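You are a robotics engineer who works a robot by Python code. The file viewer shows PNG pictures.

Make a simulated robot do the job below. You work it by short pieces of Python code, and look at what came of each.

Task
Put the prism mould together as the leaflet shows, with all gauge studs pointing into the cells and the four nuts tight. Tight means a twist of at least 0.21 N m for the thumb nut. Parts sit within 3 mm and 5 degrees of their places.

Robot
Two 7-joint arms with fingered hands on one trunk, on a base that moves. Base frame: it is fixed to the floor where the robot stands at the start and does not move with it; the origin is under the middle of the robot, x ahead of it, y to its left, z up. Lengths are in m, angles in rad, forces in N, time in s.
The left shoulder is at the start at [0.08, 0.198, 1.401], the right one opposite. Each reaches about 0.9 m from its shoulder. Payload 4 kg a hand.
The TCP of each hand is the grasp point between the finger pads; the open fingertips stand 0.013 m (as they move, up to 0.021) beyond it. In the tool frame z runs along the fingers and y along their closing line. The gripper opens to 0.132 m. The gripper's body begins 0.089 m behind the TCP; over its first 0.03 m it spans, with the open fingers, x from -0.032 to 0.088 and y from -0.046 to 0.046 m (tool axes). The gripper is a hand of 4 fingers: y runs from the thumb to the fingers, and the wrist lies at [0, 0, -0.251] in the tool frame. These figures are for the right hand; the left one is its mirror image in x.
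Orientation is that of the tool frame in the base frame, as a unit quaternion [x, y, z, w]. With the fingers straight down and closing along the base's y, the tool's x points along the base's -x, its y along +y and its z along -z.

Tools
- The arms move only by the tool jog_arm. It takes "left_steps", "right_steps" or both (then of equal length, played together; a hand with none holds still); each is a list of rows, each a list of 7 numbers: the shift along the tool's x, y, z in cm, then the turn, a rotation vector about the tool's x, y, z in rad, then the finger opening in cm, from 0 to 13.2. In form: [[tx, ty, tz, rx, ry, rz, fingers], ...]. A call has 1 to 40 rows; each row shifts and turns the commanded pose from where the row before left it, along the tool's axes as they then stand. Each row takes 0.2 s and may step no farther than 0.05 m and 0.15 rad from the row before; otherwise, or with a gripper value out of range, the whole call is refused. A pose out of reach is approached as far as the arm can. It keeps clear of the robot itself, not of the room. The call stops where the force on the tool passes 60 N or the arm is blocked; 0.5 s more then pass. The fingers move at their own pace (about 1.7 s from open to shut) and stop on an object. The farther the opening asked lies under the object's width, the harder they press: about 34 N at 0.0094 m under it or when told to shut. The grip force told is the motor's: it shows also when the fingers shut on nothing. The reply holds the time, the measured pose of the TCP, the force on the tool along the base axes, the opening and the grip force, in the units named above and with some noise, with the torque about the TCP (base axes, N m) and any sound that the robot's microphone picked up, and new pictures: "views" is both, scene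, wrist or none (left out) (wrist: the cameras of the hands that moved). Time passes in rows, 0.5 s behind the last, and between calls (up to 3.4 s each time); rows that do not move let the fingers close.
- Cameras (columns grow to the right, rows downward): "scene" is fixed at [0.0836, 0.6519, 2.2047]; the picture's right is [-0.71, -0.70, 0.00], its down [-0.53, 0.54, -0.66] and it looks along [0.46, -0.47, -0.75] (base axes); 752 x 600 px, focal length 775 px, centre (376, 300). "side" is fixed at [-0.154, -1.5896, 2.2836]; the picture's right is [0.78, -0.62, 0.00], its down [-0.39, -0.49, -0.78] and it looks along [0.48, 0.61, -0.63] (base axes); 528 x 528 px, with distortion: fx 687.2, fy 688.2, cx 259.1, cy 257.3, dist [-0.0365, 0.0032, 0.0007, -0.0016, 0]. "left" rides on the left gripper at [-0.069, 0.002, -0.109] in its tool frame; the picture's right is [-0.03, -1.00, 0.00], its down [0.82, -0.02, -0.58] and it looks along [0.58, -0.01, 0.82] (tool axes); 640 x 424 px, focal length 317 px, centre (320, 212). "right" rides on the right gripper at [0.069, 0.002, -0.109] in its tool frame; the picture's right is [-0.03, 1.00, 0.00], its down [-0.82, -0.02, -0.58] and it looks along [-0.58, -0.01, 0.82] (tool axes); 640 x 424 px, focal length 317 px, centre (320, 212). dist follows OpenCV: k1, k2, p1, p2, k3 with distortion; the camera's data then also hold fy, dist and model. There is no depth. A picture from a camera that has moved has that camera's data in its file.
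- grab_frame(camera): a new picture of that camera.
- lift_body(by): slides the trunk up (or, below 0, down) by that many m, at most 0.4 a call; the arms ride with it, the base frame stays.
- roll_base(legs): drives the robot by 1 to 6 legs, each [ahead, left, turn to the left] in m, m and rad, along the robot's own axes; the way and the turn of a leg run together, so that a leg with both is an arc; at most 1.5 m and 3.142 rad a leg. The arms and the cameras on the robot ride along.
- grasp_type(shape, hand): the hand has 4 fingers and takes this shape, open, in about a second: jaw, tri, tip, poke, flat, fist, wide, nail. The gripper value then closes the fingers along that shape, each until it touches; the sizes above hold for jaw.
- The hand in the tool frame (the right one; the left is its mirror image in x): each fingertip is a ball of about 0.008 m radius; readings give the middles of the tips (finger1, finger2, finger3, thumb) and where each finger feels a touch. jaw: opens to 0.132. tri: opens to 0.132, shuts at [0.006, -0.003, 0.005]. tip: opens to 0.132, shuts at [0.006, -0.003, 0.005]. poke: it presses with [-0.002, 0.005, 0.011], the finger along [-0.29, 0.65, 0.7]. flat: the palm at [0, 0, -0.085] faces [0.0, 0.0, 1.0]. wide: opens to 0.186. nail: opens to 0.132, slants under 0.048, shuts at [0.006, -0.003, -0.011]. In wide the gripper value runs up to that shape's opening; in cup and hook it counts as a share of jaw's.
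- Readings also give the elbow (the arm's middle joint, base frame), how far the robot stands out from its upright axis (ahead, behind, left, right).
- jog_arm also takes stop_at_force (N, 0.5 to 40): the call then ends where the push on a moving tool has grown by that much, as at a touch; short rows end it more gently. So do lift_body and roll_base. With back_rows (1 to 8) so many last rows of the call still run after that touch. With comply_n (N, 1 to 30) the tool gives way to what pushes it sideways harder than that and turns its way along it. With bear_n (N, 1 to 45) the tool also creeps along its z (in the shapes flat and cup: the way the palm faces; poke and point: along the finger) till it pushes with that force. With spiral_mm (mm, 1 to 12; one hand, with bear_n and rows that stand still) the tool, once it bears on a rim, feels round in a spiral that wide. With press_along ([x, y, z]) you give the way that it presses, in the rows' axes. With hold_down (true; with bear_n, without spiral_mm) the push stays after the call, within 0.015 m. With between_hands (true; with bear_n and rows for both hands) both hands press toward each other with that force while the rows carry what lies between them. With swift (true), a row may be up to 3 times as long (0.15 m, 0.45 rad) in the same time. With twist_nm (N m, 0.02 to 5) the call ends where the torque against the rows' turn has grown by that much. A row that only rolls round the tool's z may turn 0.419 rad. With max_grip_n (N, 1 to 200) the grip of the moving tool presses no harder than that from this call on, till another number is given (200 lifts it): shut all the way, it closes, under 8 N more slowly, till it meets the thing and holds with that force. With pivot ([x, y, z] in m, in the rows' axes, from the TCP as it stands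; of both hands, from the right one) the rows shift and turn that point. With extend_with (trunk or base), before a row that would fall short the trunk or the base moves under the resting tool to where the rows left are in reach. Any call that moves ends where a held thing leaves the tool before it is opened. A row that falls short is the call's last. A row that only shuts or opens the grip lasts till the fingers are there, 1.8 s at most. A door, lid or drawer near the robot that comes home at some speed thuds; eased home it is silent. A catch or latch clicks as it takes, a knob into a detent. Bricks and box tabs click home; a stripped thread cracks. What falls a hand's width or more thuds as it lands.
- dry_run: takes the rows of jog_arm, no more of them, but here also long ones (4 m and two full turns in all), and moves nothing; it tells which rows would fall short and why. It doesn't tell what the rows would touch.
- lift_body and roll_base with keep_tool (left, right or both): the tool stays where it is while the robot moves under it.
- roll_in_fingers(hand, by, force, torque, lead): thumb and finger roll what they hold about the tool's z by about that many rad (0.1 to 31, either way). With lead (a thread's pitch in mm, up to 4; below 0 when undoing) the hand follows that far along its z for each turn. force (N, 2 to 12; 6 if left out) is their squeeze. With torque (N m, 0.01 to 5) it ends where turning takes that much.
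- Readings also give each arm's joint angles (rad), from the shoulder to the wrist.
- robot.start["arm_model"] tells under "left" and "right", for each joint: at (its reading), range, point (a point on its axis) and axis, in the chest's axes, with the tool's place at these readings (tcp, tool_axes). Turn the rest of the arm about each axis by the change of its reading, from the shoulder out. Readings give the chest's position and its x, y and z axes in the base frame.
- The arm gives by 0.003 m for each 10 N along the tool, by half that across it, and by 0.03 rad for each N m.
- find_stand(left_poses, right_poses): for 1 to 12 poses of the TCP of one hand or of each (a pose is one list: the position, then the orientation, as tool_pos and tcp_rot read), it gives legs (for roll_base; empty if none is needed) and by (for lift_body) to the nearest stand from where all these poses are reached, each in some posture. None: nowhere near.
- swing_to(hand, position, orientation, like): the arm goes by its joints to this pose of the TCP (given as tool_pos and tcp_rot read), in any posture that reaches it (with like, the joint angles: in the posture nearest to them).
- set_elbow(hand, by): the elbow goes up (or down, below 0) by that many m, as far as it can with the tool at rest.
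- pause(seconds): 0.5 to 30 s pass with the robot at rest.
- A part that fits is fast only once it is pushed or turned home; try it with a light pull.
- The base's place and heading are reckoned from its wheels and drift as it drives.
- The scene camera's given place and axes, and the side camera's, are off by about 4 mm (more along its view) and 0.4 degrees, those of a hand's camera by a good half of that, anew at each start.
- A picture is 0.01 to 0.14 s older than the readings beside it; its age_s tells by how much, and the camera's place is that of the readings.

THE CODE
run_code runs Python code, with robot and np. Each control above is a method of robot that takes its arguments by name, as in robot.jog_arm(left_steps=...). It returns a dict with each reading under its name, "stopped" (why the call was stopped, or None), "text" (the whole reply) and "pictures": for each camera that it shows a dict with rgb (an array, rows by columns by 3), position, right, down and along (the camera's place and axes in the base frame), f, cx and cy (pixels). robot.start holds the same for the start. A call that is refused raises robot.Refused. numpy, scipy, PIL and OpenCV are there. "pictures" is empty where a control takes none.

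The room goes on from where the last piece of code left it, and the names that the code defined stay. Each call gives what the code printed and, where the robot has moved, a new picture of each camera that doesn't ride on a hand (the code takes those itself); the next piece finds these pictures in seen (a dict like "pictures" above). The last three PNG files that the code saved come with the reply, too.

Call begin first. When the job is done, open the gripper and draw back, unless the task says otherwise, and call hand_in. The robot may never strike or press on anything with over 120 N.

Request:
begin()

```text
The code runs in /workdir/runs/start0.
t: 0.0
left_tool_pos: [0.3538, 0.1618, 0.9873]
left_tcp_rot: [0.0, 1.0, 0.0, 0.0]
left_ft_force: [-0.5, -0.1, -0.1]
left_wrist_torque: [-0.01, -0.03, 0.03]
left_finger_gap: 0.1317
left_finger_force: 0.0
left_shape: jaw
left_fingertips: [[-0.0177, 0.0736, 0.0047], [0.0183, 0.0737, 0.0052], [0.0173, -0.0736, 0.0052], [-0.0184, -0.0736, 0.0054]]
left_joint angles: [-0.134, -0.84, 1.285, 1.524, 2.087, 2.59, -2.491]
left_elbow: [0.0606, 0.1981, 1.153]
right_tool_pos: [0.3664, -0.1314, 1.0545]
right_tcp_rot: [0.0, 1.0, 0.0, 0.0]
right_ft_force: [0.0, 0.0, -0.4]
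right_wrist_torque: [-0.03, 0.03, -0.01]
right_finger_gap: 0.1319
right_finger_force: 0.1
right_shape: jaw
right_fingertips: [[0.0179, 0.0747, 0.0054], [-0.0183, 0.0735, 0.0048], [-0.0184, -0.0735, 0.0049], [0.018, -0.074, 0.0048]]
right_joint angles: [-0.227, -0.908, 1.632, 1.337, 1.847, 2.861, 0.504]
right_elbow: [0.0829, -0.1953, 1.1947]
trunk travel left (down, up): [-0.811, 0.029]
robot x, y, heading: [-0.0006, 0.002, -0.0]
stands out: [0.448, 0.275, 0.275, 0.292]
chest position: [0.0021, 0.0004, 1.4011]
chest axes: [[1.0, 0.0, -0.0008], [0.0, 1.0, 0.0], [0.0008, 0.0, 1.0]]
at 0 s; pictures: scene, side
```

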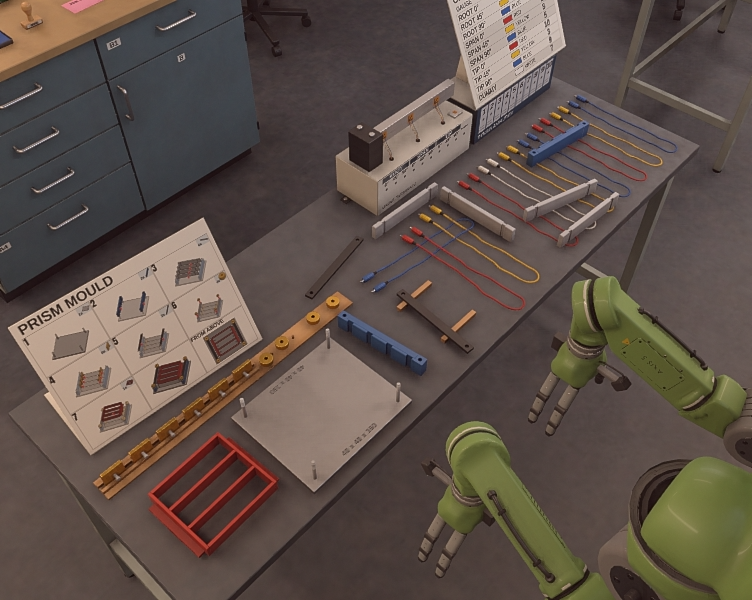

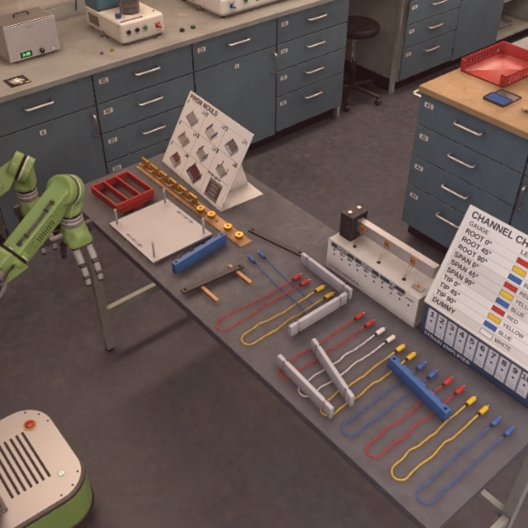

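```python
from PIL import Image
import cv2, json
print(robot.start.keys())
print(robot.start['arm_model'])
for k,p in robot.start['pictures'].items():
    print(k,{a:b for a,b in p.items() if a!='rgb'})
s=robot.start['pictures']['scene']['rgb']
Image.fromarray(s[200:470,0:280]).resize((1400,1350),Image.LANCZOS).save('a.png')
Image.fromarray(s[260:580,80:500]).resize((1680,1280),Image.LANCZOS).save('b.png')
Image.fromarray(s[60:340,290:710]).resize((1680,1120),Image.LANCZOS).save('c.png')
```

```text
dict_keys(['stopped', 'text', 't', 'left_tool_pos', 'left_tcp_rot', 'left_ft_force', 'left_wrist_torque', 'left_finger_gap', 'left_finger_force', 'left_shape', 'left_fingertips', 'left_joint angles', 'left_elbow', 'right_tool_pos', 'right_tcp_rot', 'right_ft_force', 'right_wrist_torque', 'right_finger_gap', 'right_finger_force', 'right_shape', 'right_fingertips', 'right_joint angles', 'right_elbow', 'trunk travel left (down, up)', 'robot x, y, heading', 'stands out', 'chest position', 'chest axes', 'pictures', 'arm_model'])
{'left': {'at': [-0.13491, -0.83915, 1.28543, 1.52402, 2.08706, 2.58937, -2.49093], 'range': [[-1.8675, 1.8675], [-1.15192, 2.16421], [-0.45379, 1.65806], [0.03491, 2.56563], [-2.86234, 2.86234], [-2.86234, 2.86234], [-3.00197, 3.00197]], 'point': [[0.0787, 0.1975, 0.1003], [0.0788, 0.1975, 0.0002], [-0.0449, 0.2143, -0.1121], [0.0592, 0.2002, -0.248], [0.1623, 0.1862, -0.2431], [0.3516, 0.1605, -0.1622], [0.3517, 0.1604, -0.2322]], 'axis': [[-0.0008, 0.0, 1.0], [-0.1345, -0.9909, -0.0001], [-0.1345, -0.9909, -0.0001], [-0.1345, -0.9909, -0.0001], [-0.9126, 0.1239, -0.3897], [-0.6898, 0.5249, 0.4987], [-0.0016, 0.0008, 1.0]], 'slides': [False, False, False, False, False, False, False], 'tcp': [0.352, 0.1603, -0.4136], 'tool_axes': [[-1.0, 0.0, -0.0016], [0.0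, 1.0, -0.0008], [0.0016, -0.0008, -1.0]]}, 'right': {'at': [-0.22777, -0.90722, 1.63153, 1.33622, 1.84708, 2.86007, 0.50405], 'range': [[-1.8675, 1.8675], [-1.15192, 2.16421], [-0.45379, 1.65806], [0.03491, 2.56563], [-2.86234, 2.86234], [-2.86234, 2.86234], [-3.00197, 3.00197]], 'point': [[0.0787, -0.1976, 0.1002], [0.0788, -0.1976, 0.0002], [-0.05, -0.2274, -0.1034], [0.0848, -0.1962, -0.2052], [0.1852, -0.1729, -0.1909], [0.3635, -0.1316, -0.0932], [0.3636, -0.1316, -0.1632]], 'axis': [[0.0008, 0.0, -1.0], [0.2258, -0.9742, 0.0002], [0.2258, -0.9742, 0.0002], [0.2258, -0.9742, 0.0002], [0.8593, 0.1992, 0.4711], [0.7588, 0.4182, -0.4993], [0.0011, 0.0002, -1.0]], 'slides': [False, False, False, False, False, False, False], 'tcp': [0.3638, -0.1316, -0.3445], 'tool_axes': [[-1.0, 0.0001, -0.0011], [0.0001, 1.0, 0.0002], [0.0011, 0.0002, -1.0]]}}
scene {'position': array([0.0836, 0.6519, 2.2047]), 'right': array([-0.7145, -0.6996,  0.    ]), 'down': array([-0.5269,  0.5381, -0.6579]), 'along': array([ 0.4603, -0.4701, -0.7531]), 'f': 775.3, 'cx': 376.0, 'cy': 300.0, 'age_s': 0.046}
right {'position': array([ 0.2966, -0.1294,  1.1644]), 'right': array([2.570e-02, 9.997e-01, 4.000e-04]), 'down': array([ 0.8157, -0.0212,  0.5781]), 'along': array([ 0.5779, -0.0146, -0.816 ]), 'f': 317.4, 'cx': 320.0, 'cy': 212.0, 'age_s': 0.041}
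left {'position': array([0.4219, 0.1609, 1.098 ]), 'right': array([ 0.0243, -0.9997,  0.001 ]), 'down': array([-0.8163, -0.0193,  0.5773]), 'along': array([-0.5772, -0.0148, -0.8164]), 'f': 317.4, 'cx': 320.0, 'cy': 212.0, 'age_s': 0.034}
side {'position': array([-0.154 , -1.5896,  2.2836]), 'right': array([ 0.7823, -0.623 ,  0.    ]), 'down': array([-0.3936, -0.4942, -0.7751]), 'along': array([ 0.4829,  0.6064, -0.6318]), 'f': 687.2, 'cx': 259.1, 'cy': 257.3, 'fy': 688.2, 'dist': array([-0.0365,  0.0032,  0.0007, -0.0016,  0.    ]), 'model': 'radial', 'age_s': 0.046}
at 0 s; pictures: a.png, b.png, c.png
```

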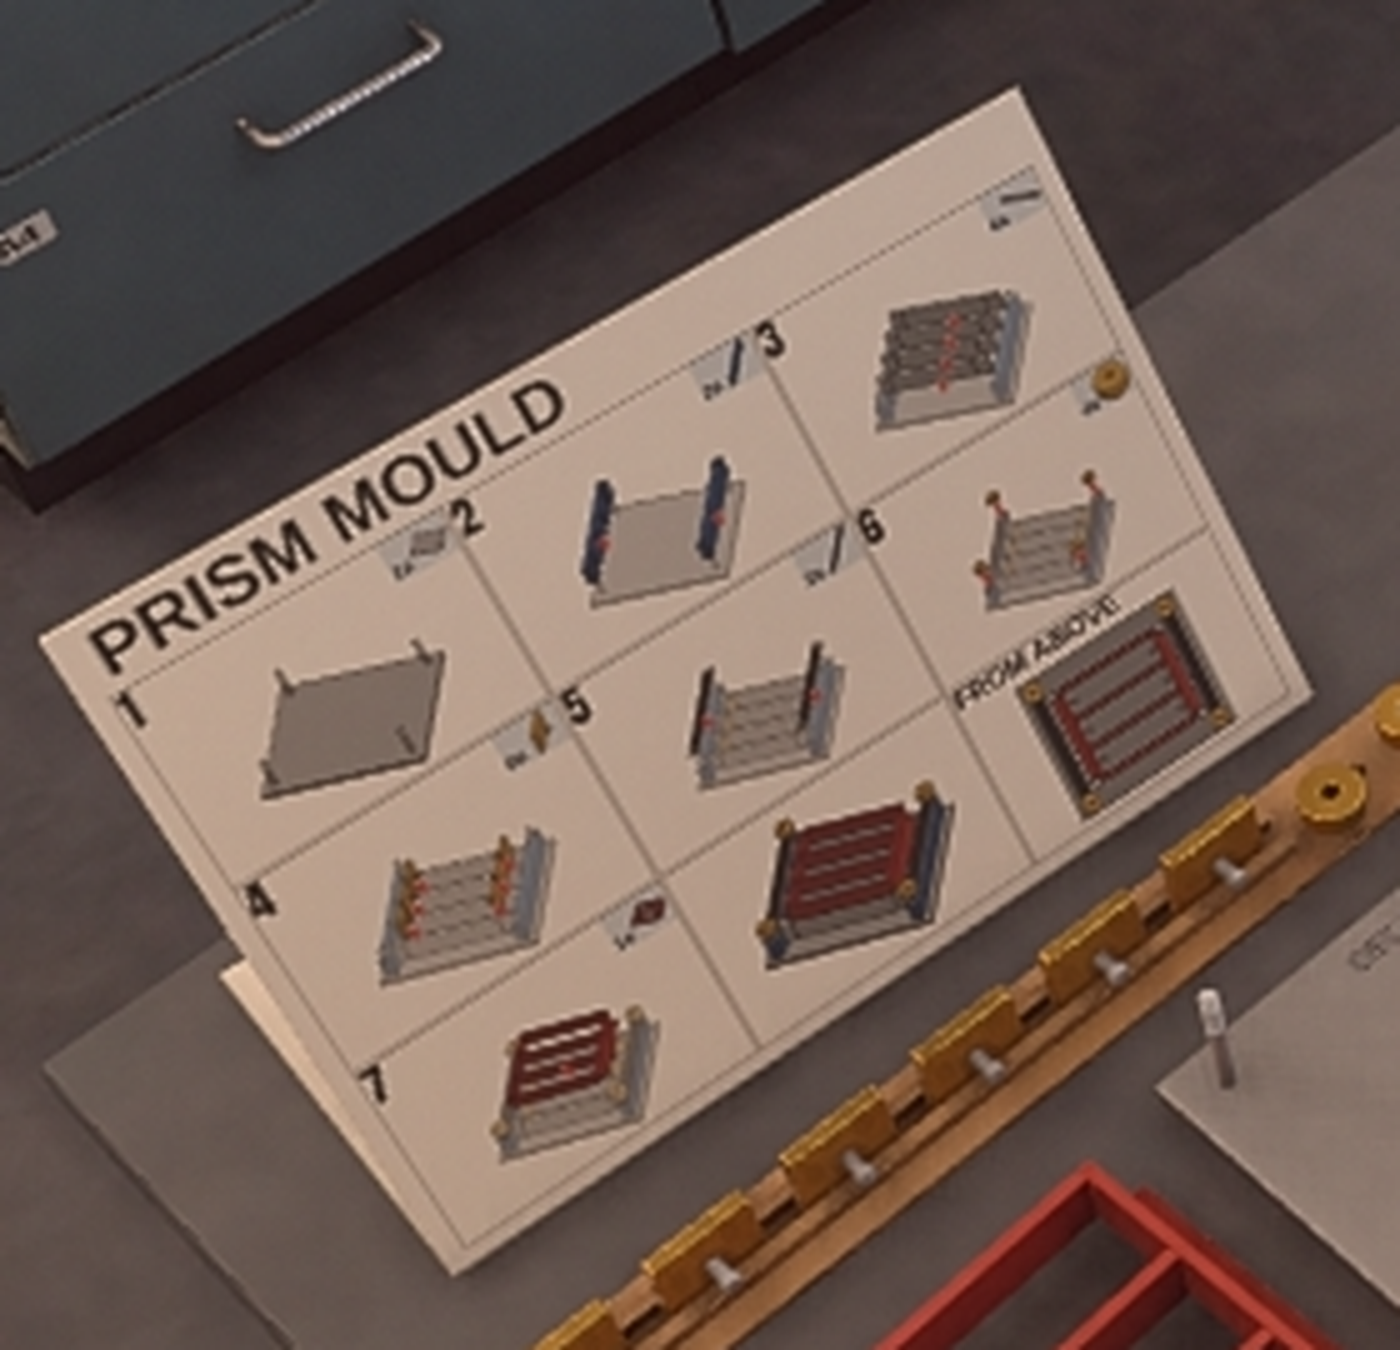

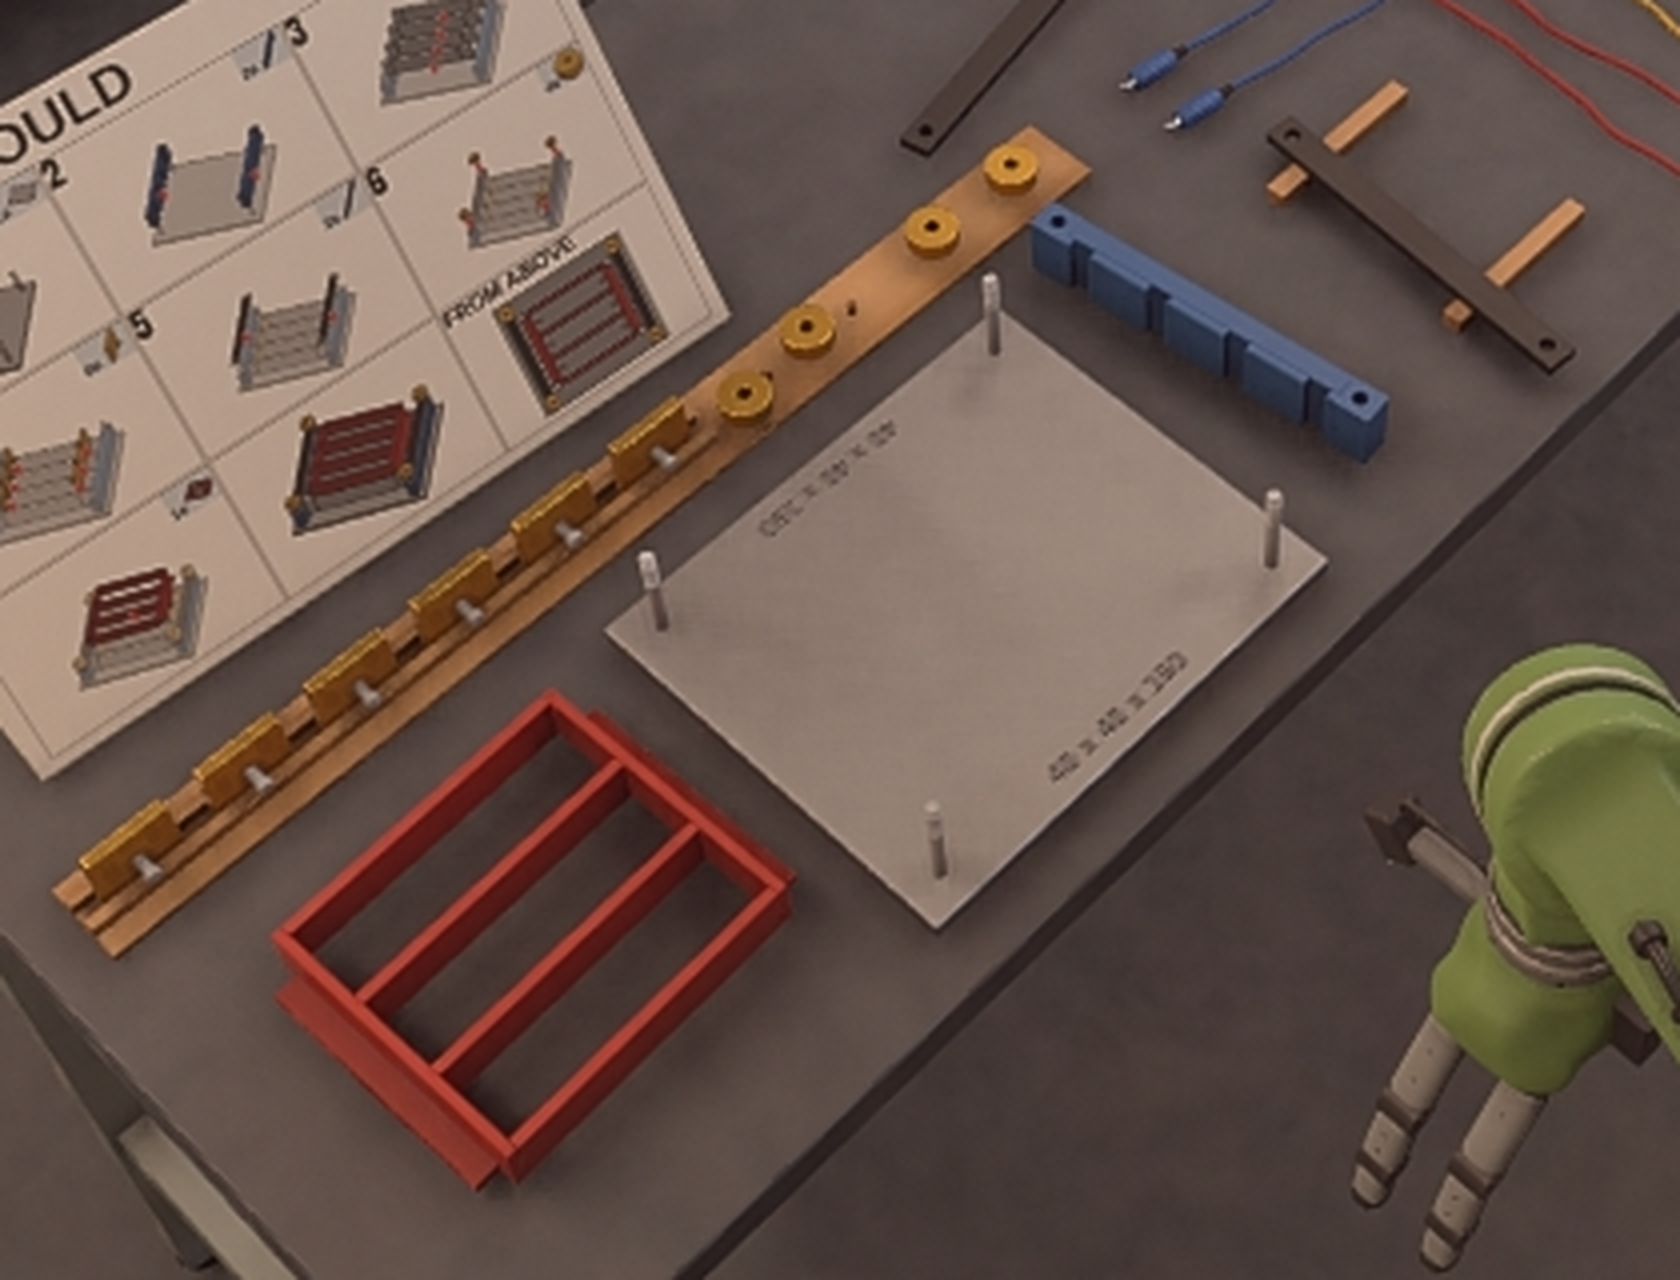

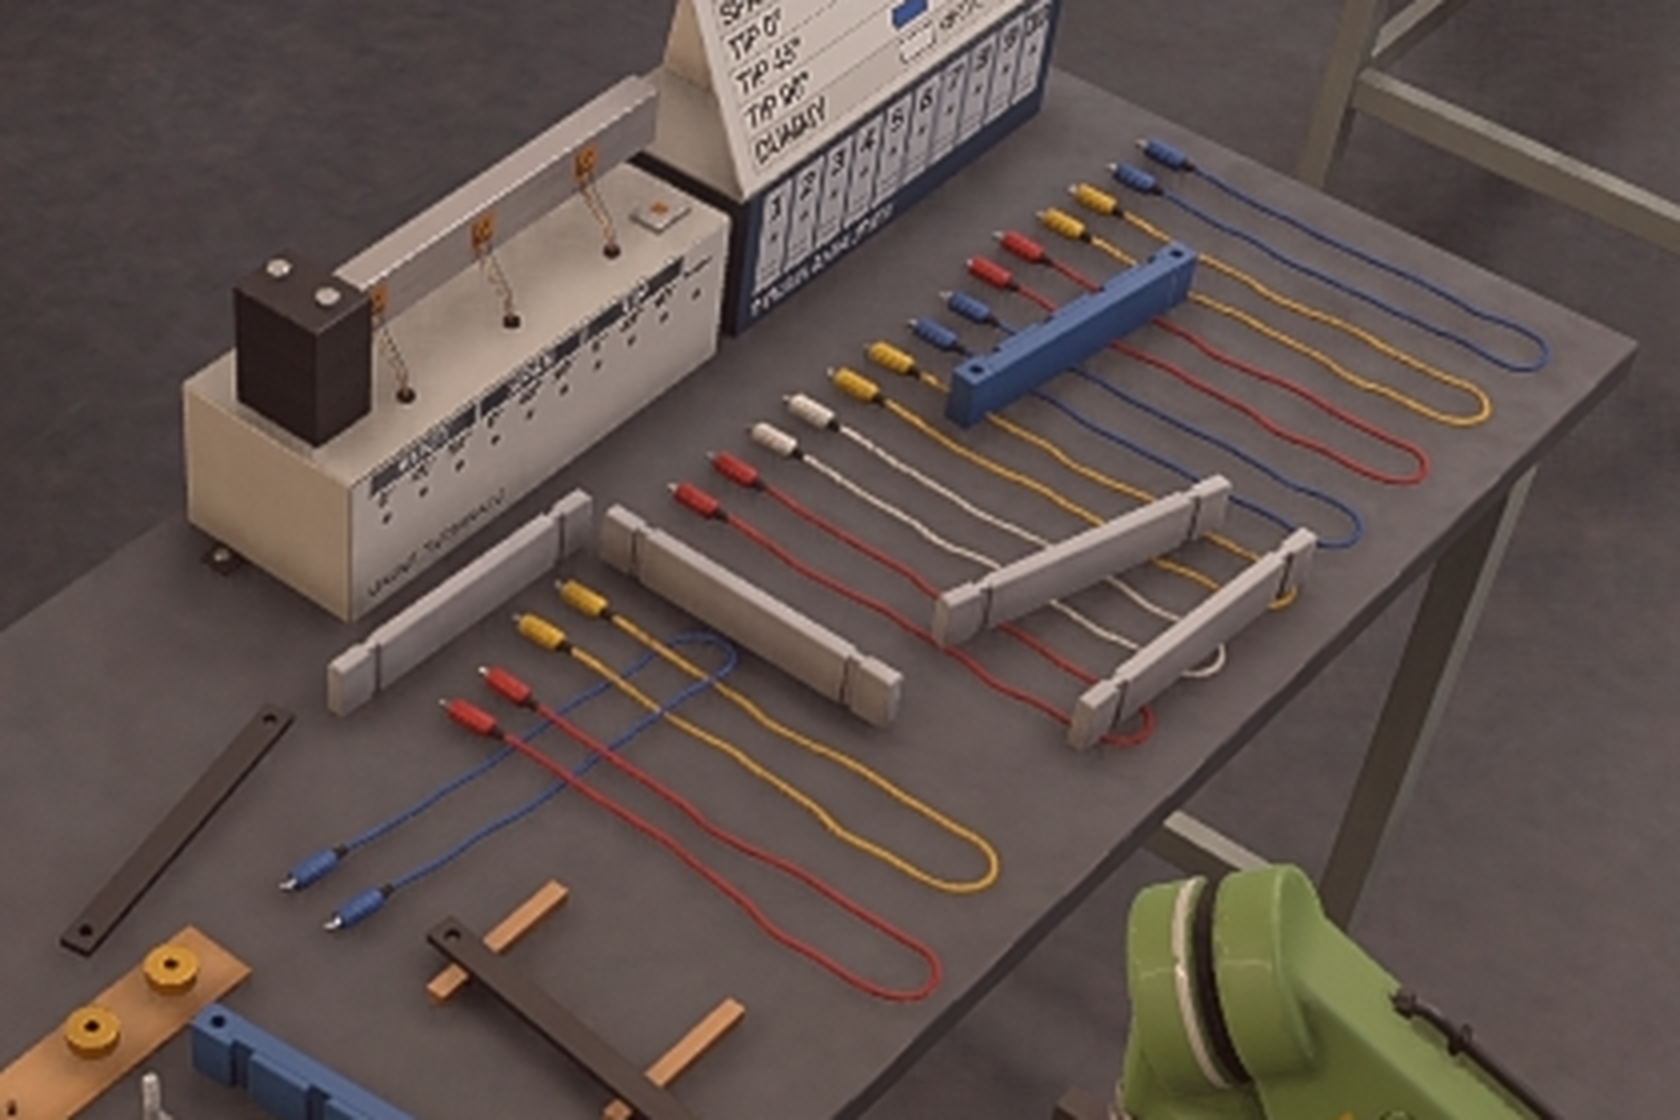

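```python
from scipy.spatial.transform import Rotation as Rot
def ray(p,u,v):
    if 'dist' in p:
        K=np.array([[p['f'],0,p['cx']],[0,p.get('fy',p['f']),p['cy']],[0,0,1]])
        x,y=cv2.undistortPoints(np.array([[[u,v]]],float),K,np.array(p['dist']))[0,0]
    else:
        x=(u-p['cx'])/p['f']; y=(v-p['cy'])/p['f']
    d=np.array(p['along'])+x*np.array(p['right'])+y*np.array(p['down'])
    return np.array(p['position']),d/np.linalg.norm(d)
def onz(p,u,v,z):
    o,d=ray(p,u,v); return o+d*(z-o[2])/d[2]
def proj(p,X):
    X=np.atleast_2d(np.array(X,float))-p['position']
    z=X@p['along']; x=X@p['right']/z; y=X@p['down']/z
    if 'dist' in p:
        k1,k2,p1,p2,k3=p['dist']; r2=x*x+y*y; s=1+k1*r2+k2*r2*r2+k3*r2**3
        x,y=x*s+2*p1*x*y+p2*(r2+2*x*x), y*s+p1*(r2+2*y*y)+2*p2*x*y
    return np.stack([x*p['f']+p['cx'],y*p.get('fy',p['f'])+p['cy']],1)
def tri(obs):
    A=np.zeros((3,3));b=np.zeros(3);L=[]
    for p,u,v in obs:
        o,d=ray(p,u,v);M=np.eye(3)-np.outer(d,d);A+=M;b+=M@o;L.append((o,M))
    X=np.linalg.solve(A,b)
    return X,[float(np.linalg.norm(M@(X-o))) for o,M in L]
def crop(p,x0,y0,x1,y1,k,name,grid=True,step=None,gam=1.0):
    im=p['rgb'] if isinstance(p,dict) else p
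    x0=max(0,int(x0));y0=max(0,int(y0));x1=min(im.shape[1],int(x1));y1=min(im.shape[0],int(y1))
    c=im[y0:y1,x0:x1]
    if gam!=1: c=(255*(c/255.)**gam).astype(np.uint8)
    c=cv2.resize(c,None,fx=k,fy=k,interpolation=cv2.INTER_CUBIC).copy()
    if grid:
        step=step or (10 if k>=6 else 20 if k>=3 else 50)
        for x in range((x0//step+1)*step,x1,step):
            X=int((x-x0)*k); cv2.line(c,(X,0),(X,8),(0,255,0),1); cv2.putText(c,str(x),(X-12,20),0,0.4,(0,255,0),1)
            for y in range((y0//step+1)*step,y1,step):
                cv2.circle(c,(X,int((y-y0)*k)),1,(0,255,0),-1)
        for y in range((y0//step+1)*step,y1,step):
            Y=int((y-y0)*k); cv2.line(c,(0,Y),(8,Y),(0,255,0),1); cv2.putText(c,str(y),(10,Y+4),0,0.4,(0,255,0),1)
    if name: Image.fromarray(c).save(name)
    return c
np.set_printoptions(precision=4,suppress=True,linewidth=150)
S0=robot.start['pictures']['scene'];D0=robot.start['pictures']['side']
crop(D0,70,130,300,320,6,'a.png')
crop(D0,220,230,528,520,4,'b.png')
Image.fromarray(np.vstack([robot.start['pictures']['left']['rgb'],robot.start['pictures']['right']['rgb']])).save('c.png')
```

```text
at 0 s; pictures: a.png, b.png, c.png
```

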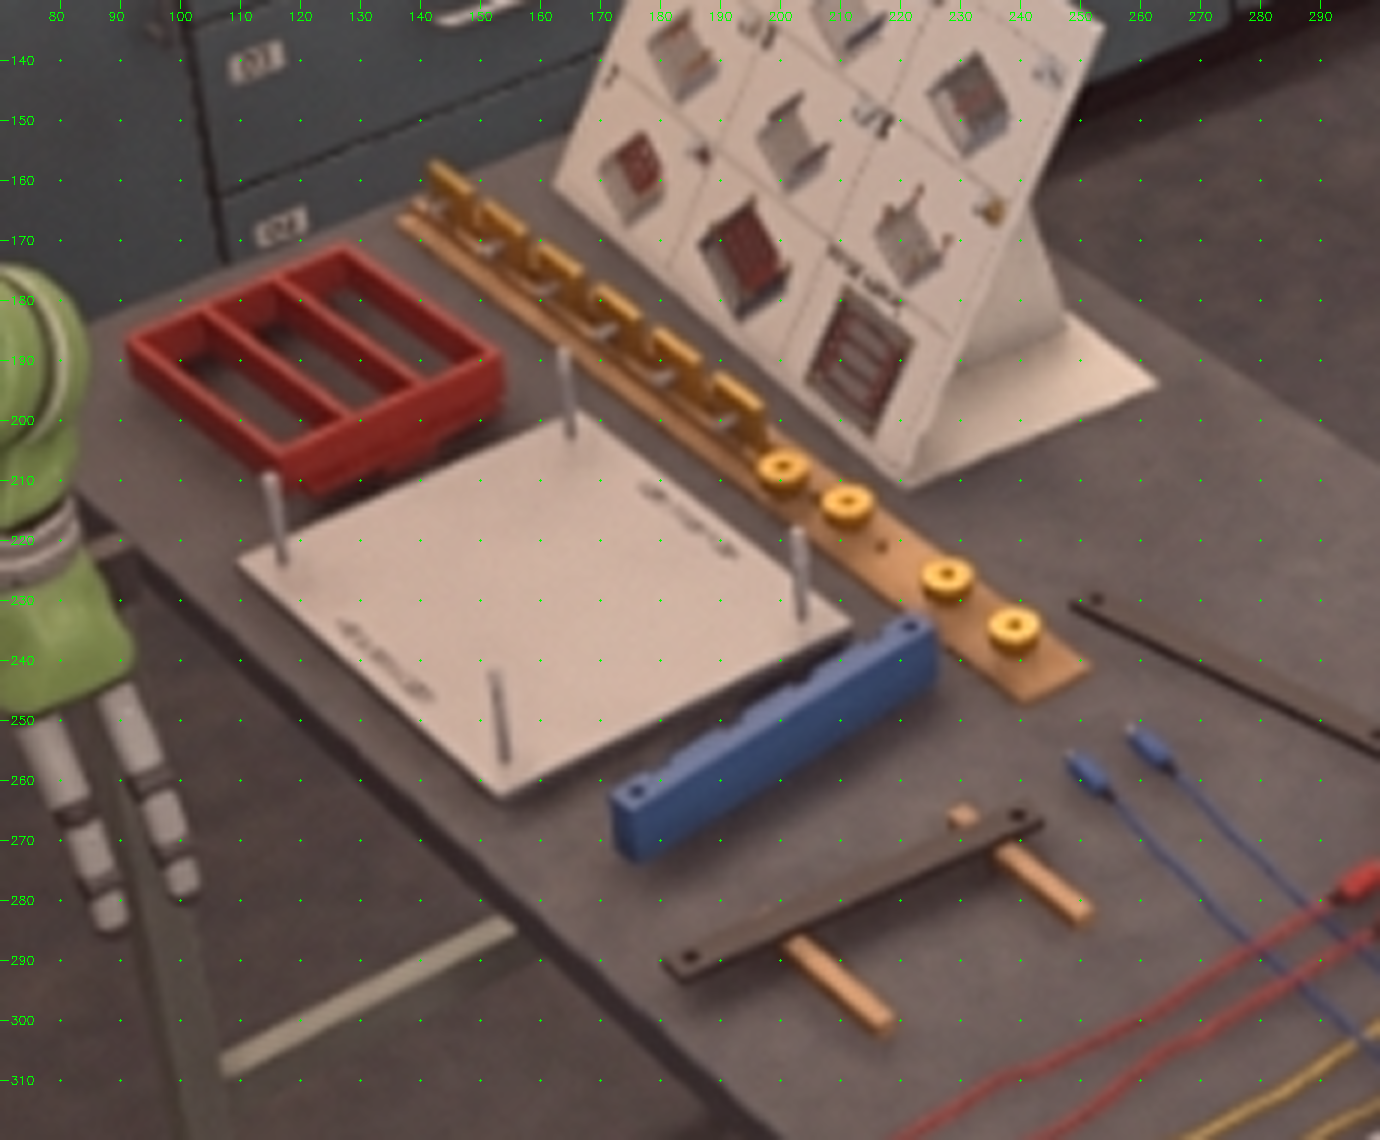

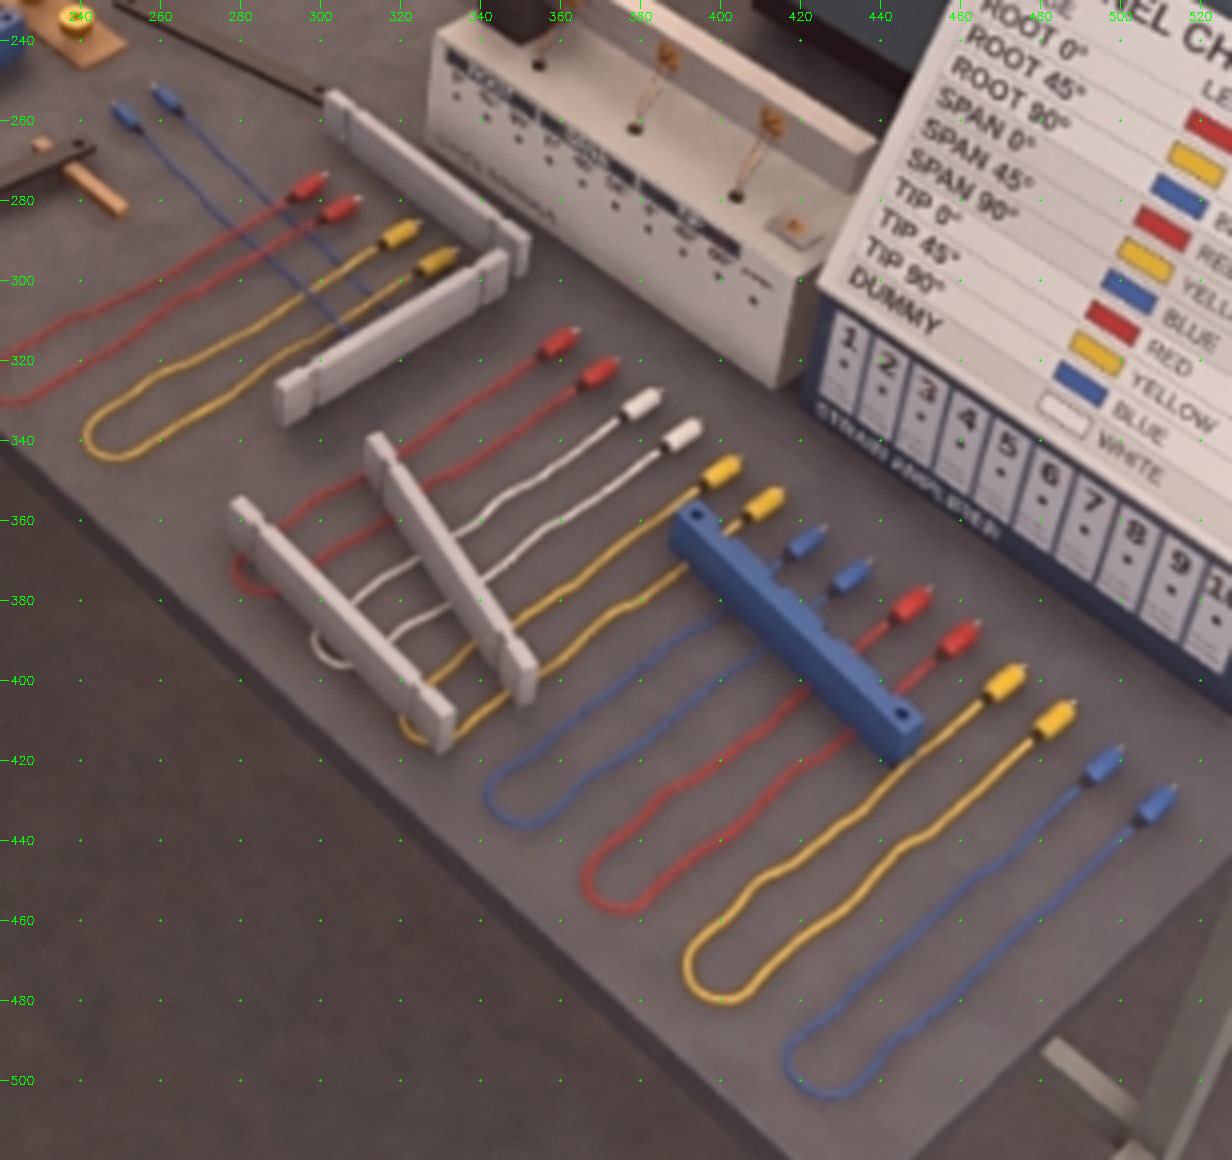

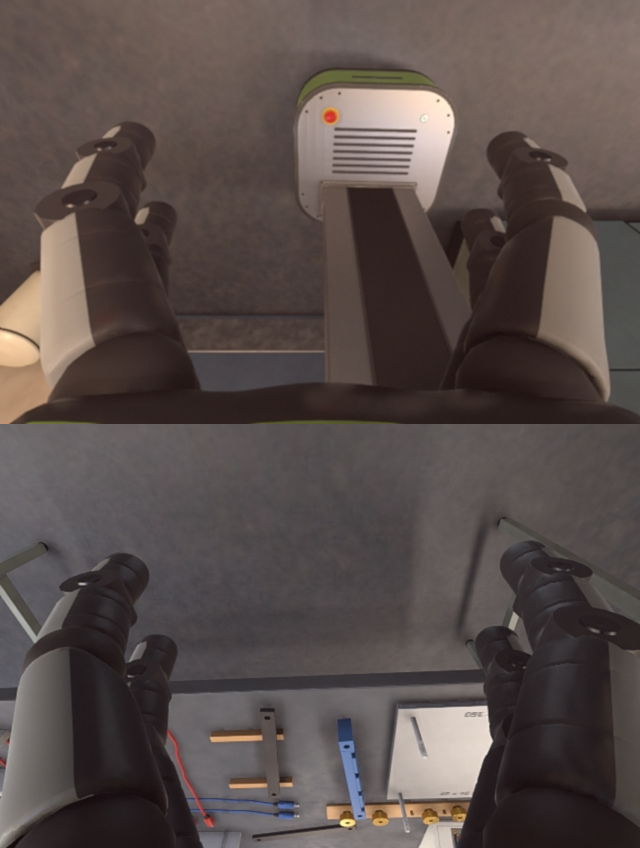

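```python
def b2s(x,y): return (80+x/4,260+y/4)
def c2s(x,y): return (290+x/4,60+y/4)
def a2d(x,y): return (70+x/6,130+y/6)
def b2d(x,y): return (220+x/4,230+y/4)
pairs={
'plate near-left':(b2s(937,925),a2d(238,563)),
'plate near-right':(b2s(1327,560),a2d(500,797)),
'plate far-left':(b2s(606,630),a2d(583,411)),
'plate far-right':(b2s(1000,310),a2d(850,622)),
'stud NL top':(b2s(933,806),a2d(271,478)),
'stud NR top':(b2s(1274,494),a2d(496,673)),
'stud FL top':(b2s(647,556),a2d(566,352)),
'stud FR top':(b2s(990,279),a2d(798,531)),
'blue1 near':(b2s(1360,398),a2d(637,791)),
'blue1 far':(b2s(1058,221),a2d(910,626)),
'nut1':(b2s(745,394),a2d(783,466)),
'nut2':(b2s(806,327),a2d(847,501)),
'nut3':(b2s(932,226),a2d(947,574)),
'nut4':(b2s(1010,164),a2d(1014,625)),
'bar1 near':(b2s(1547,345),a2d(690,957)),
'bar1 far':(b2s(1292,134),a2d(1018,815)),
'bar2 a':(b2s(925,131),a2d(1097,599)),
'bar2 b':(c2s(269,718),a2d(1376,735)),
'blue2 a':(c2s(975,370),b2d(697,514)),
'blue2 b':(c2s(1175,255),b2d(902,713)),
'd1 a':(c2s(335,662),b2d(330,95)),
'd1 b':(c2s(585,493),b2d(525,238)),
'd2 a':(c2s(611,510),b2d(502,255)),
'd2 b':(c2s(897,677),b2d(282,385)),
'd3 a':(c2s(940,600),b2d(372,436)),
'd3 b':(c2s(1225,481),b2d(527,672)),
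'd4 a':(c2s(1078,700),b2d(236,501)),
'd4 b':(c2s(1310,533),b2d(446,718)),
'hop NL':(b2s(512,1152),a2d(128,345)),
'hop FL':(b2s(275,935),a2d(343,248)),
'hop FR':(b2s(550,690),a2d(502,352)),
'hop NR':(b2s(785,885),a2d(285,463)),
}
for k,(a,b) in pairs.items():
    X,e=tri([(S0,*a),(D0,*b)]);print(k,X,round(e[0],4))
```

```text
plate near-left [0.6441 0.2411 0.8659] 0.0054
plate near-right [ 0.6505 -0.0372  0.8675] 0.0061
plate far-left [0.8841 0.2479 0.8664] 0.0048
plate far-right [ 0.8871 -0.0301  0.8705] 0.0065
stud NL top [0.6635 0.2209 0.9285] 0.0051
stud NR top [ 0.6689 -0.0151  0.9301] 0.0063
stud FL top [0.8648 0.2261 0.9289] 0.0053
stud FR top [ 0.8692 -0.0098  0.9308] 0.0066
blue1 near [ 0.6943 -0.109   0.8959] 0.0064
blue1 far [ 0.8932 -0.0818  0.8962] 0.0072
nut1 [0.9372 0.1084 0.8801] 0.0061
nut2 [0.9472 0.0563 0.8801] 0.0069
nut3 [ 0.95   -0.0388  0.8811] 0.0072
nut4 [ 0.9518 -0.1004  0.8808] 0.0078
bar1 near [ 0.6547 -0.2171  0.8765] 0.007
bar1 far [ 0.8555 -0.2309  0.877 ] 0.008
bar2 a [ 1.0165 -0.093   0.8643] 0.0074
bar2 b [ 1.0608 -0.2876  0.8666] 0.0096
blue2 a [ 0.9334 -0.8253  0.9003] 0.0106
blue2 b [ 0.9098 -1.0234  0.9012] 0.0111
d1 a [ 1.0407 -0.3265  0.898 ] 0.0117
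d1 b [ 1.0382 -0.5506  0.8994] 0.0093
d2 a [ 1.0152 -0.5512  0.897 ] 0.0109
d2 b [ 0.7912 -0.556   0.8995] 0.0086
d3 a [ 0.813  -0.6305  0.8968] 0.0114
d3 b [ 0.7503 -0.8493  0.8976] 0.0115
d4 a [ 0.6997 -0.6183  0.8962] 0.0114
d4 b [ 0.6835 -0.8443  0.8981] 0.011
hop NL [0.6879 0.4528 0.8893] 0.0049
hop FL [0.8471 0.4658 0.8913] 0.0058
hop FR [0.8599 0.2969 0.8939] 0.0049
hop NR [0.7015 0.2836 0.8877] 0.0047
at 0 s; pictures: none, as the robot has not moved
```

```python
ST={'last':robot.start}
def upd(r):
    ST['last']=r; return r
def pose(h,r=None):
    r=r or ST['last']; return np.array(r[h+'_tool_pos'],float),Rot.from_quat(r[h+'_tcp_rot'])
def Rdown(yaw):  # yaw in deg about base z from default down orientation
    return Rot.from_euler('z',yaw,degrees=True)*Rot.from_quat([0,1,0,0])
def yawof(R):
    x=R.as_matrix()[:,0]; return np.degrees(np.arctan2(-x[1],-x[0]))
def mkrows(p0,R0,p1,R1,g,step=0.04,rstep=0.13,nmin=1):
    p1=np.array(p1,float); rv=(R0.inv()*R1).as_rotvec()
    n=max(nmin,int(np.ceil(np.linalg.norm(p1-p0)/step)),int(np.ceil(np.linalg.norm(rv)/rstep)))
    rows=[];R=R0;d=(p1-p0)/n
    for i in range(n):
        rows.append(list(R.inv().apply(d)*100)+list(rv/n)+[g*100]); R=R*Rot.from_rotvec(rv/n)
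    return [[float(x) for x in r] for r in rows]
def brief(h,r=None):
    r=r or ST['last'];p,R=pose(h,r)
    z=R.as_matrix()[:,2]
    print(h,'t',r['t'],'p',p,'yaw %.2f'%yawof(R),'zax',z,'F',r[h+'_ft_force'],'T',r[h+'_wrist_torque'],'gap',r[h+'_finger_gap'],'gf',r[h+'_finger_force'],'stop',r['stopped'])
pl,Rl=pose('left');pr,Rr=pose('right')
a=mkrows(pl,Rl,pl+[0,0,0.12],Rl,0.132,nmin=4);b=mkrows(pr,Rr,pr+[0,0,0.055],Rr,0.132,nmin=4)
r=upd(robot.jog_arm(left_steps=a,right_steps=b));print(r['text'])
for i in range(4):
    r=upd(robot.pause(seconds=0.5));brief('left');brief('right')
```

```text
t: 0.7
left_tool_pos: [0.3517, 0.1607, 1.0166]
left_tcp_rot: [0.0, 1.0, 0.0, 0.0]
left_ft_force: [0.3, -0.2, 0.2]
left_wrist_torque: [0.02, 0.0, 0.04]
left_finger_gap: 0.1317
left_finger_force: 0.0
left_shape: jaw
left_fingertips: [[-0.0177, 0.0736, 0.0047], [0.0183, 0.0737, 0.0052], [0.0173, -0.0736, 0.0052], [-0.0184, -0.0736, 0.0054]]
left_joint angles: [-0.134, -0.918, 1.443, 1.482, 2.007, 2.686, -2.573]
left_elbow: [0.0637, 0.2014, 1.1714]
right_tool_pos: [0.3646, -0.132, 1.0591]
right_tcp_rot: [0.0, 1.0, 0.0, -0.001]
right_ft_force: [-0.6, -0.4, 0.3]
right_wrist_torque: [0.01, -0.01, -0.02]
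right_finger_gap: 0.1319
right_finger_force: 0.1
right_shape: jaw
right_fingertips: [[0.0179, 0.0747, 0.0054], [-0.0183, 0.0735, 0.0048], [-0.0184, -0.0735, 0.0049], [0.018, -0.074, 0.0048]]
right_joint angles: [-0.225, -0.923, 1.663, 1.321, 1.838, 2.871, 0.492]
right_elbow: [0.0874, -0.1946, 1.1995]
right hand out of reach, approached as far as the arm can: row 1 (row 1: joint 3, 6 at its end (1 is at the shoulder); short by 0.008 m and 0.0 rad)
left joints allow a turn about the tool's z of: [0.524, -5.585]
right joints allow a turn about the tool's z of: [2.443, -3.491]
trunk travel left (down, up): [-0.811, 0.029]
robot x, y, heading: [-0.0006, 0.002, -0.0]
stands out: [0.447, 0.275, 0.275, 0.292]
chest position: [0.0016, 0.0003, 1.4011]
chest axes: [[1.0, 0.0, -0.0005], [0.0, 1.0, 0.0001], [0.0005, -0.0001, 1.0]]
left t 1.2 p [0.3538 0.1607 1.0172] yaw -0.00 zax [ 0.  0. -1.] F [1.1, 0.0, 0.1] T [-0.01, 0.02, -0.02] gap 0.1317 gf 0.1 stop None
right t 1.2 p [ 0.3651 -0.1319  1.0591] yaw -0.00 zax [-0.002  0.    -1.   ] F [1.0, 0.5, -1.0] T [-0.04, -0.02, -0.02] gap 0.1319 gf 0.2 stop None
left t 1.7 p [0.3537 0.1608 1.0171] yaw -0.00 zax [ 0.  0. -1.] F [0.7, -0.6, 0.0] T [0.02, -0.02, 0.03] gap 0.1317 gf 0.1 stop None
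right t 1.7 p [ 0.365  -0.1319  1.0591] yaw -0.00 zax [-0.002  0.    -1.   ] F [-0.4, 0.4, -0.6] T [-0.04, -0.01, 0.01] gap 0.1319 gf 0.1 stop None
left t 2.2 p [0.3537 0.1607 1.0171] yaw -0.00 zax [ 0.  0. -1.] F [0.5, -0.7, -0.4] T [-0.01, -0.01, 0.03] gap 0.1317 gf 0.1 stop None
right t 2.2 p [ 0.365  -0.132   1.0591] yaw -0.00 zax [-0.002  0.    -1.   ] F [-0.7, -0.3, 0.4] T [-0.02, -0.01, 0.01] gap 0.1319 gf 0.0 stop None
left t 2.7 p [0.3537 0.1607 1.0171] yaw -0.00 zax [ 0.  0. -1.] F [-0.1, 0.1, 0.0] T [0.0, -0.01, -0.01] gap 0.1317 gf 0.0 stop None
right t 2.7 p [ 0.365  -0.132   1.0591] yaw -0.00 zax [-0.002  0.    -1.   ] F [-0.6, 1.1, -0.1] T [-0.02, 0.02, 0.0] gap 0.1319 gf 0.0 stop None
at 3 s; pictures: scene, side
```

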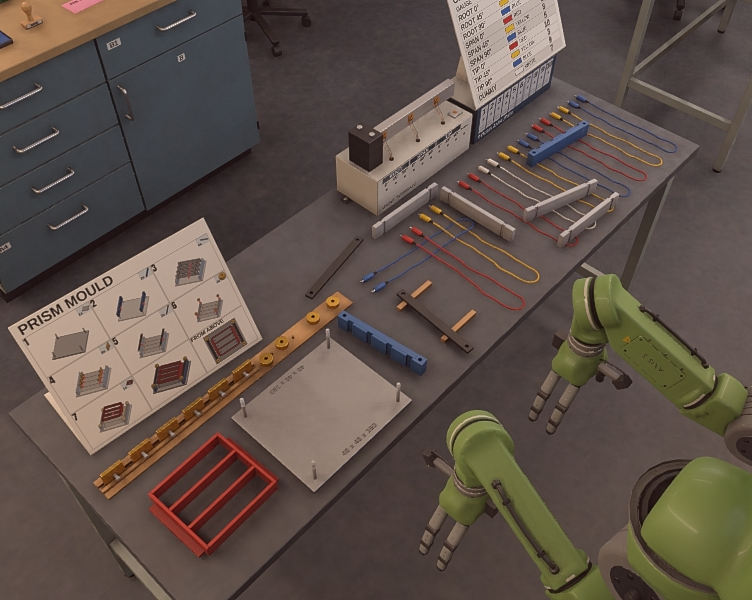

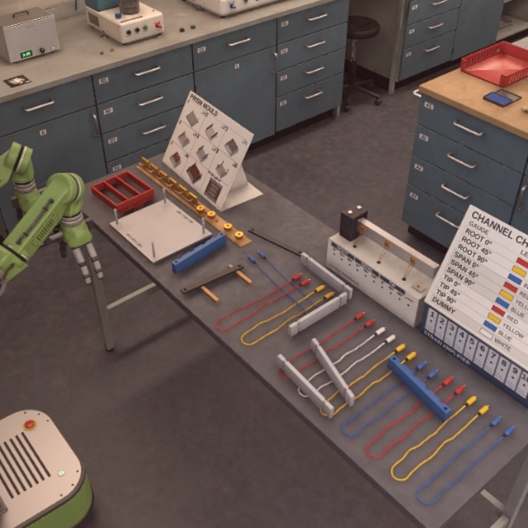

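```python
from scipy.optimize import least_squares
AM=robot.start['arm_model']
def fk(h,q):
    m=AM[h];R=np.eye(3);t=np.zeros(3)
    for i in range(7):
        ax=np.array(m['axis'][i]);ax=ax/np.linalg.norm(ax);pt=np.array(m['point'][i])
        Ri=Rot.from_rotvec(ax*(q[i]-m['at'][i])).as_matrix()
        t=t+R@(pt-Ri@pt);R=R@Ri
    return R@np.array(m['tcp'])+t, R@np.array(m['tool_axes']).T
def ik(h,p,R,q0=None,w=0.002):
    m=AM[h];lo,hi=np.array(m['range']).T
    q0=np.clip(np.array(m['at'] if q0 is None else q0,float),lo+1e-4,hi-1e-4)
    def f(q):
        a,B=fk(h,q);return np.r_[a-p,0.3*Rot.from_matrix(R.as_matrix().T@B).as_rotvec(),w*(q-q0)]
    s=least_squares(f,q0,bounds=(lo,hi),max_nfev=60);e=f(s.x)
    return s.x,np.linalg.norm(e[:3]),np.linalg.norm(e[3:6])/0.3
for h in ('left','right'):
    print(fk(h,ST['last'][h+'_joint angles'])[0]+ST['last']['chest position'],pose(h)[0])
print('rows: z rel chest; cols: radial distance ahead of shoulder')
rs=np.arange(0.2,0.72,0.05);print('     ',rs)
for z in np.arange(-0.15,-0.66,-0.05):
    print('%.2f'%z,np.array([ik('right',np.array([0.079+x,-0.1976,z]),Rdown(0))[1]*1000 for x in rs]).round(0))
for yaw in range(-180,181,30):
    q,e,er=ik('right',np.array([0.079+0.45,-0.1976,-0.45]),Rdown(yaw));q2,e2,er2=ik('left',np.array([0.079+0.45,0.1976,-0.45]),Rdown(yaw))
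    print(yaw,q.round(2),round(e,3),round(er,2),'|',q2.round(2),round(e2,3),round(er2,2))
```

```text
[0.3538 0.1611 1.0181] [0.3537 0.1607 1.0171]
[ 0.3655 -0.1317  1.061 ] [ 0.365  -0.132   1.0591]
rows: z rel chest; cols: radial distance ahead of shoulder
      [0.2  0.25 0.3  0.35 0.4  0.45 0.5  0.55 0.6  0.65 0.7 ]
-0.15 [122.  96.  92.  95.  90.  44.  11.   0.   0.   7.  36.]
-0.20 [97. 72. 69. 71. 70. 27.  0.  0.  0.  3. 32.]
-0.25 [67. 47. 45. 45. 36.  4.  0.  0.  0.  2. 31.]
-0.30 [39. 20. 21. 18.  4.  0.  0.  0.  0.  3. 33.]
-0.35 [10.  0.  0.  0.  0.  0.  0.  0.  0.  6. 36.]
-0.40 [ 0.  0.  0.  0.  0.  0.  0.  0.  0. 12. 42.]
-0.45 [ 0.  0.  0.  0.  0.  0.  0.  0.  0. 20. 51.]
-0.50 [ 0.  0.  0.  0.  0.  0.  0.  0.  2. 31. 62.]
-0.55 [ 0.  0.  0.  0.  0.  0.  0.  0. 15. 45. 76.]
-0.60 [ 0.  0.  0.  0.  0.  0.  0.  3. 32. 62. 93.]
-0.65 [  0.   0.   0.   0.   0.   0.   0.  23.  52.  82. 114.]
-180 [ 0.14  0.48 -0.19  1.76  1.86  2.86  3.  ] 0.058 0.28 | [0.   0.14 0.5  1.31 2.12 2.55 0.54] 0.0 0.0
-150 [ 0.    0.44 -0.11  1.69  1.96  2.74  3.  ] 0.001 0.0 | [-0.38 -0.71  1.66  0.03  2.04  0.66 -3.  ] 0.143 0.79
-120 [0.   0.05 0.71 1.15 2.19 2.45 2.72] 0.0 0.0 | [-0.39 -0.48  1.66  0.03  2.32  1.15 -3.  ] 0.114 0.61
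-90 [0.   0.02 0.78 1.09 2.22 2.42 2.22] 0.0 0.0 | [-0.24 -0.31  1.66  0.03  2.47  1.47 -3.  ] 0.07 0.38
-60 [ 0.   -0.01  0.84  1.03  2.24  2.38  1.72] 0.0 0.0 | [-0.06 -0.21  1.66  0.03  2.56  1.73 -3.  ] 0.019 0.11
-30 [-0.   -0.03  0.9   0.98  2.27  2.35  1.22] 0.0 0.0 | [ 0.   -0.05  0.95  0.93  2.29  2.32 -2.95] 0.0 0.0
0 [-0.   -0.05  0.96  0.92  2.29  2.31  0.72] 0.0 0.0 | [ 0.   -0.03  0.89  0.99  2.26  2.35 -2.45] 0.0 0.0
30 [-0.   -0.07  1.02  0.86  2.32  2.28  0.22] 0.0 0.0 | [ 0.   -0.    0.83  1.05  2.24  2.39 -1.95] 0.0 0.0
60 [-0.   -0.09  1.08  0.81  2.34  2.24 -0.28] 0.0 0.0 | [ 0.    0.03  0.76  1.1   2.21  2.42 -1.45] 0.0 0.0
90 [ 0.   -0.11  1.13  0.75  2.36  2.21 -0.78] 0.0 0.0 | [ 0.    0.06  0.69  1.16  2.19  2.46 -0.95] 0.0 0.0
120 [ 0.   -0.12  1.18  0.7   2.38  2.18 -1.29] 0.0 0.0 | [ 0.    0.09  0.63  1.21  2.16  2.49 -0.46] 0.0 0.0
150 [ 0.   -0.13  1.22  0.64  2.39  2.15 -1.79] 0.0 0.0 | [0.   0.12 0.56 1.26 2.14 2.52 0.04] 0.0 0.0
180 [ 0.14  0.48 -0.19  1.76  1.86  2.86  3.  ] 0.058 0.28 | [ 0.   -0.14  1.62  0.03  0.58 -1.83 -0.99] 0.0 0.0
at 3 s; pictures: none, as the robot has not moved
```

```python
GAP={'left':0.132,'right':0.132}
def jog(h,rows,**kw):
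    r=None
    for i in range(0,len(rows),40):
        r=upd(robot.jog_arm(**{h+'_steps':rows[i:i+40]},**kw))
        extra=[l for l in r['text'].split('\n') if not any(l.startswith(s) for s in ('t:','left_','right_','trunk travel','robot x','stands out','chest ','left joints allow','right joints allow'))]
        if extra: print('  >>',' | '.join(extra))
        if r['stopped']: break
    return r
def go(h,p=None,R=None,g=None,step=0.04,rstep=0.13,hold=0,quiet=False,**kw):
    p0,R0=pose(h)
    if p is None:p=p0
    if R is None:R=R0
    if g is not None:GAP[h]=g
    rows=mkrows(p0,R0,p,R,GAP[h],step,rstep)+[[0,0,0,0,0,0,GAP[h]*100]]*hold
    r=jog(h,rows,**kw)
    if not quiet: brief(h)
    return r
go('left',[0.40,0.25,1.03],Rdown(90))
go('left',[0.40,0.25,1.04],Rdown(179))
r=upd(robot.roll_base(legs=[[0.30,0.10,0]]));print(r['text'])
```

```text
>> left hand out of reach, approached as far as the arm can: row 12 (row 12: the arm would meet the robot's body; short by 0.008 m and 0.105 rad)
left t 6.2 p [0.3916 0.2356 1.029 ] yaw 76.60 zax [ 0.0044  0.0009 -1.    ] F [0.1, 0.1, 0.1] T [-0.03, -0.01, -0.04] gap 0.1317 gf 0.0 stop None
left t 9.7 p [0.4013 0.2514 1.0386] yaw 178.97 zax [-0.002  0.    -1.   ] F [-0.4, 0.0, 0.9] T [-0.03, -0.03, 0.01] gap 0.1317 gf 0.0 stop None
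t: 11.8
left_tool_pos: [0.7102, 0.3452, 1.0391]
left_tcp_rot: [1.0, -0.015, -0.002, -0.001]
left_ft_force: [1.0, -0.4, -0.6]
left_wrist_torque: [0.0, 0.04, 0.0]
left_finger_gap: 0.1317
left_finger_force: 0.1
left_shape: jaw
left_fingertips: [[-0.0177, 0.0736, 0.0047], [0.0183, 0.0737, 0.0052], [0.0173, -0.0736, 0.0052], [-0.0184, -0.0736, 0.0054]]
left_joint angles: [0.164, -0.649, 1.358, 1.339, 1.89, 2.812, 0.136]
left_elbow: [0.4216, 0.2984, 1.1843]
right_tool_pos: [0.6711, -0.0365, 1.0621]
right_tcp_rot: [0.007, 1.0, 0.0, 0.001]
right_ft_force: [-0.3, 0.9, 0.0]
right_wrist_torque: [0.03, 0.05, 0.01]
right_finger_gap: 0.1319
right_finger_force: 0.1
right_shape: jaw
right_fingertips: [[0.0179, 0.0747, 0.0054], [-0.0183, 0.0735, 0.0048], [-0.0184, -0.0735, 0.0049], [0.018, -0.074, 0.0048]]
right_joint angles: [-0.23, -0.873, 1.529, 1.401, 1.878, 2.827, 0.536]
right_elbow: [0.3839, -0.1024, 1.2077]
trunk travel left (down, up): [-0.831, 0.009]
robot x, y, heading: [0.3061, 0.0964, -0.017]
stands out: [0.457, 0.275, 0.336, 0.289]
chest position: [0.3115, 0.1002, 1.4215]
chest axes: [[0.9999, -0.0115, -0.0052], [0.0115, 0.9999, -0.0017], [0.0052, 0.0016, 1.0]]
at 12 s; pictures: scene, side
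```

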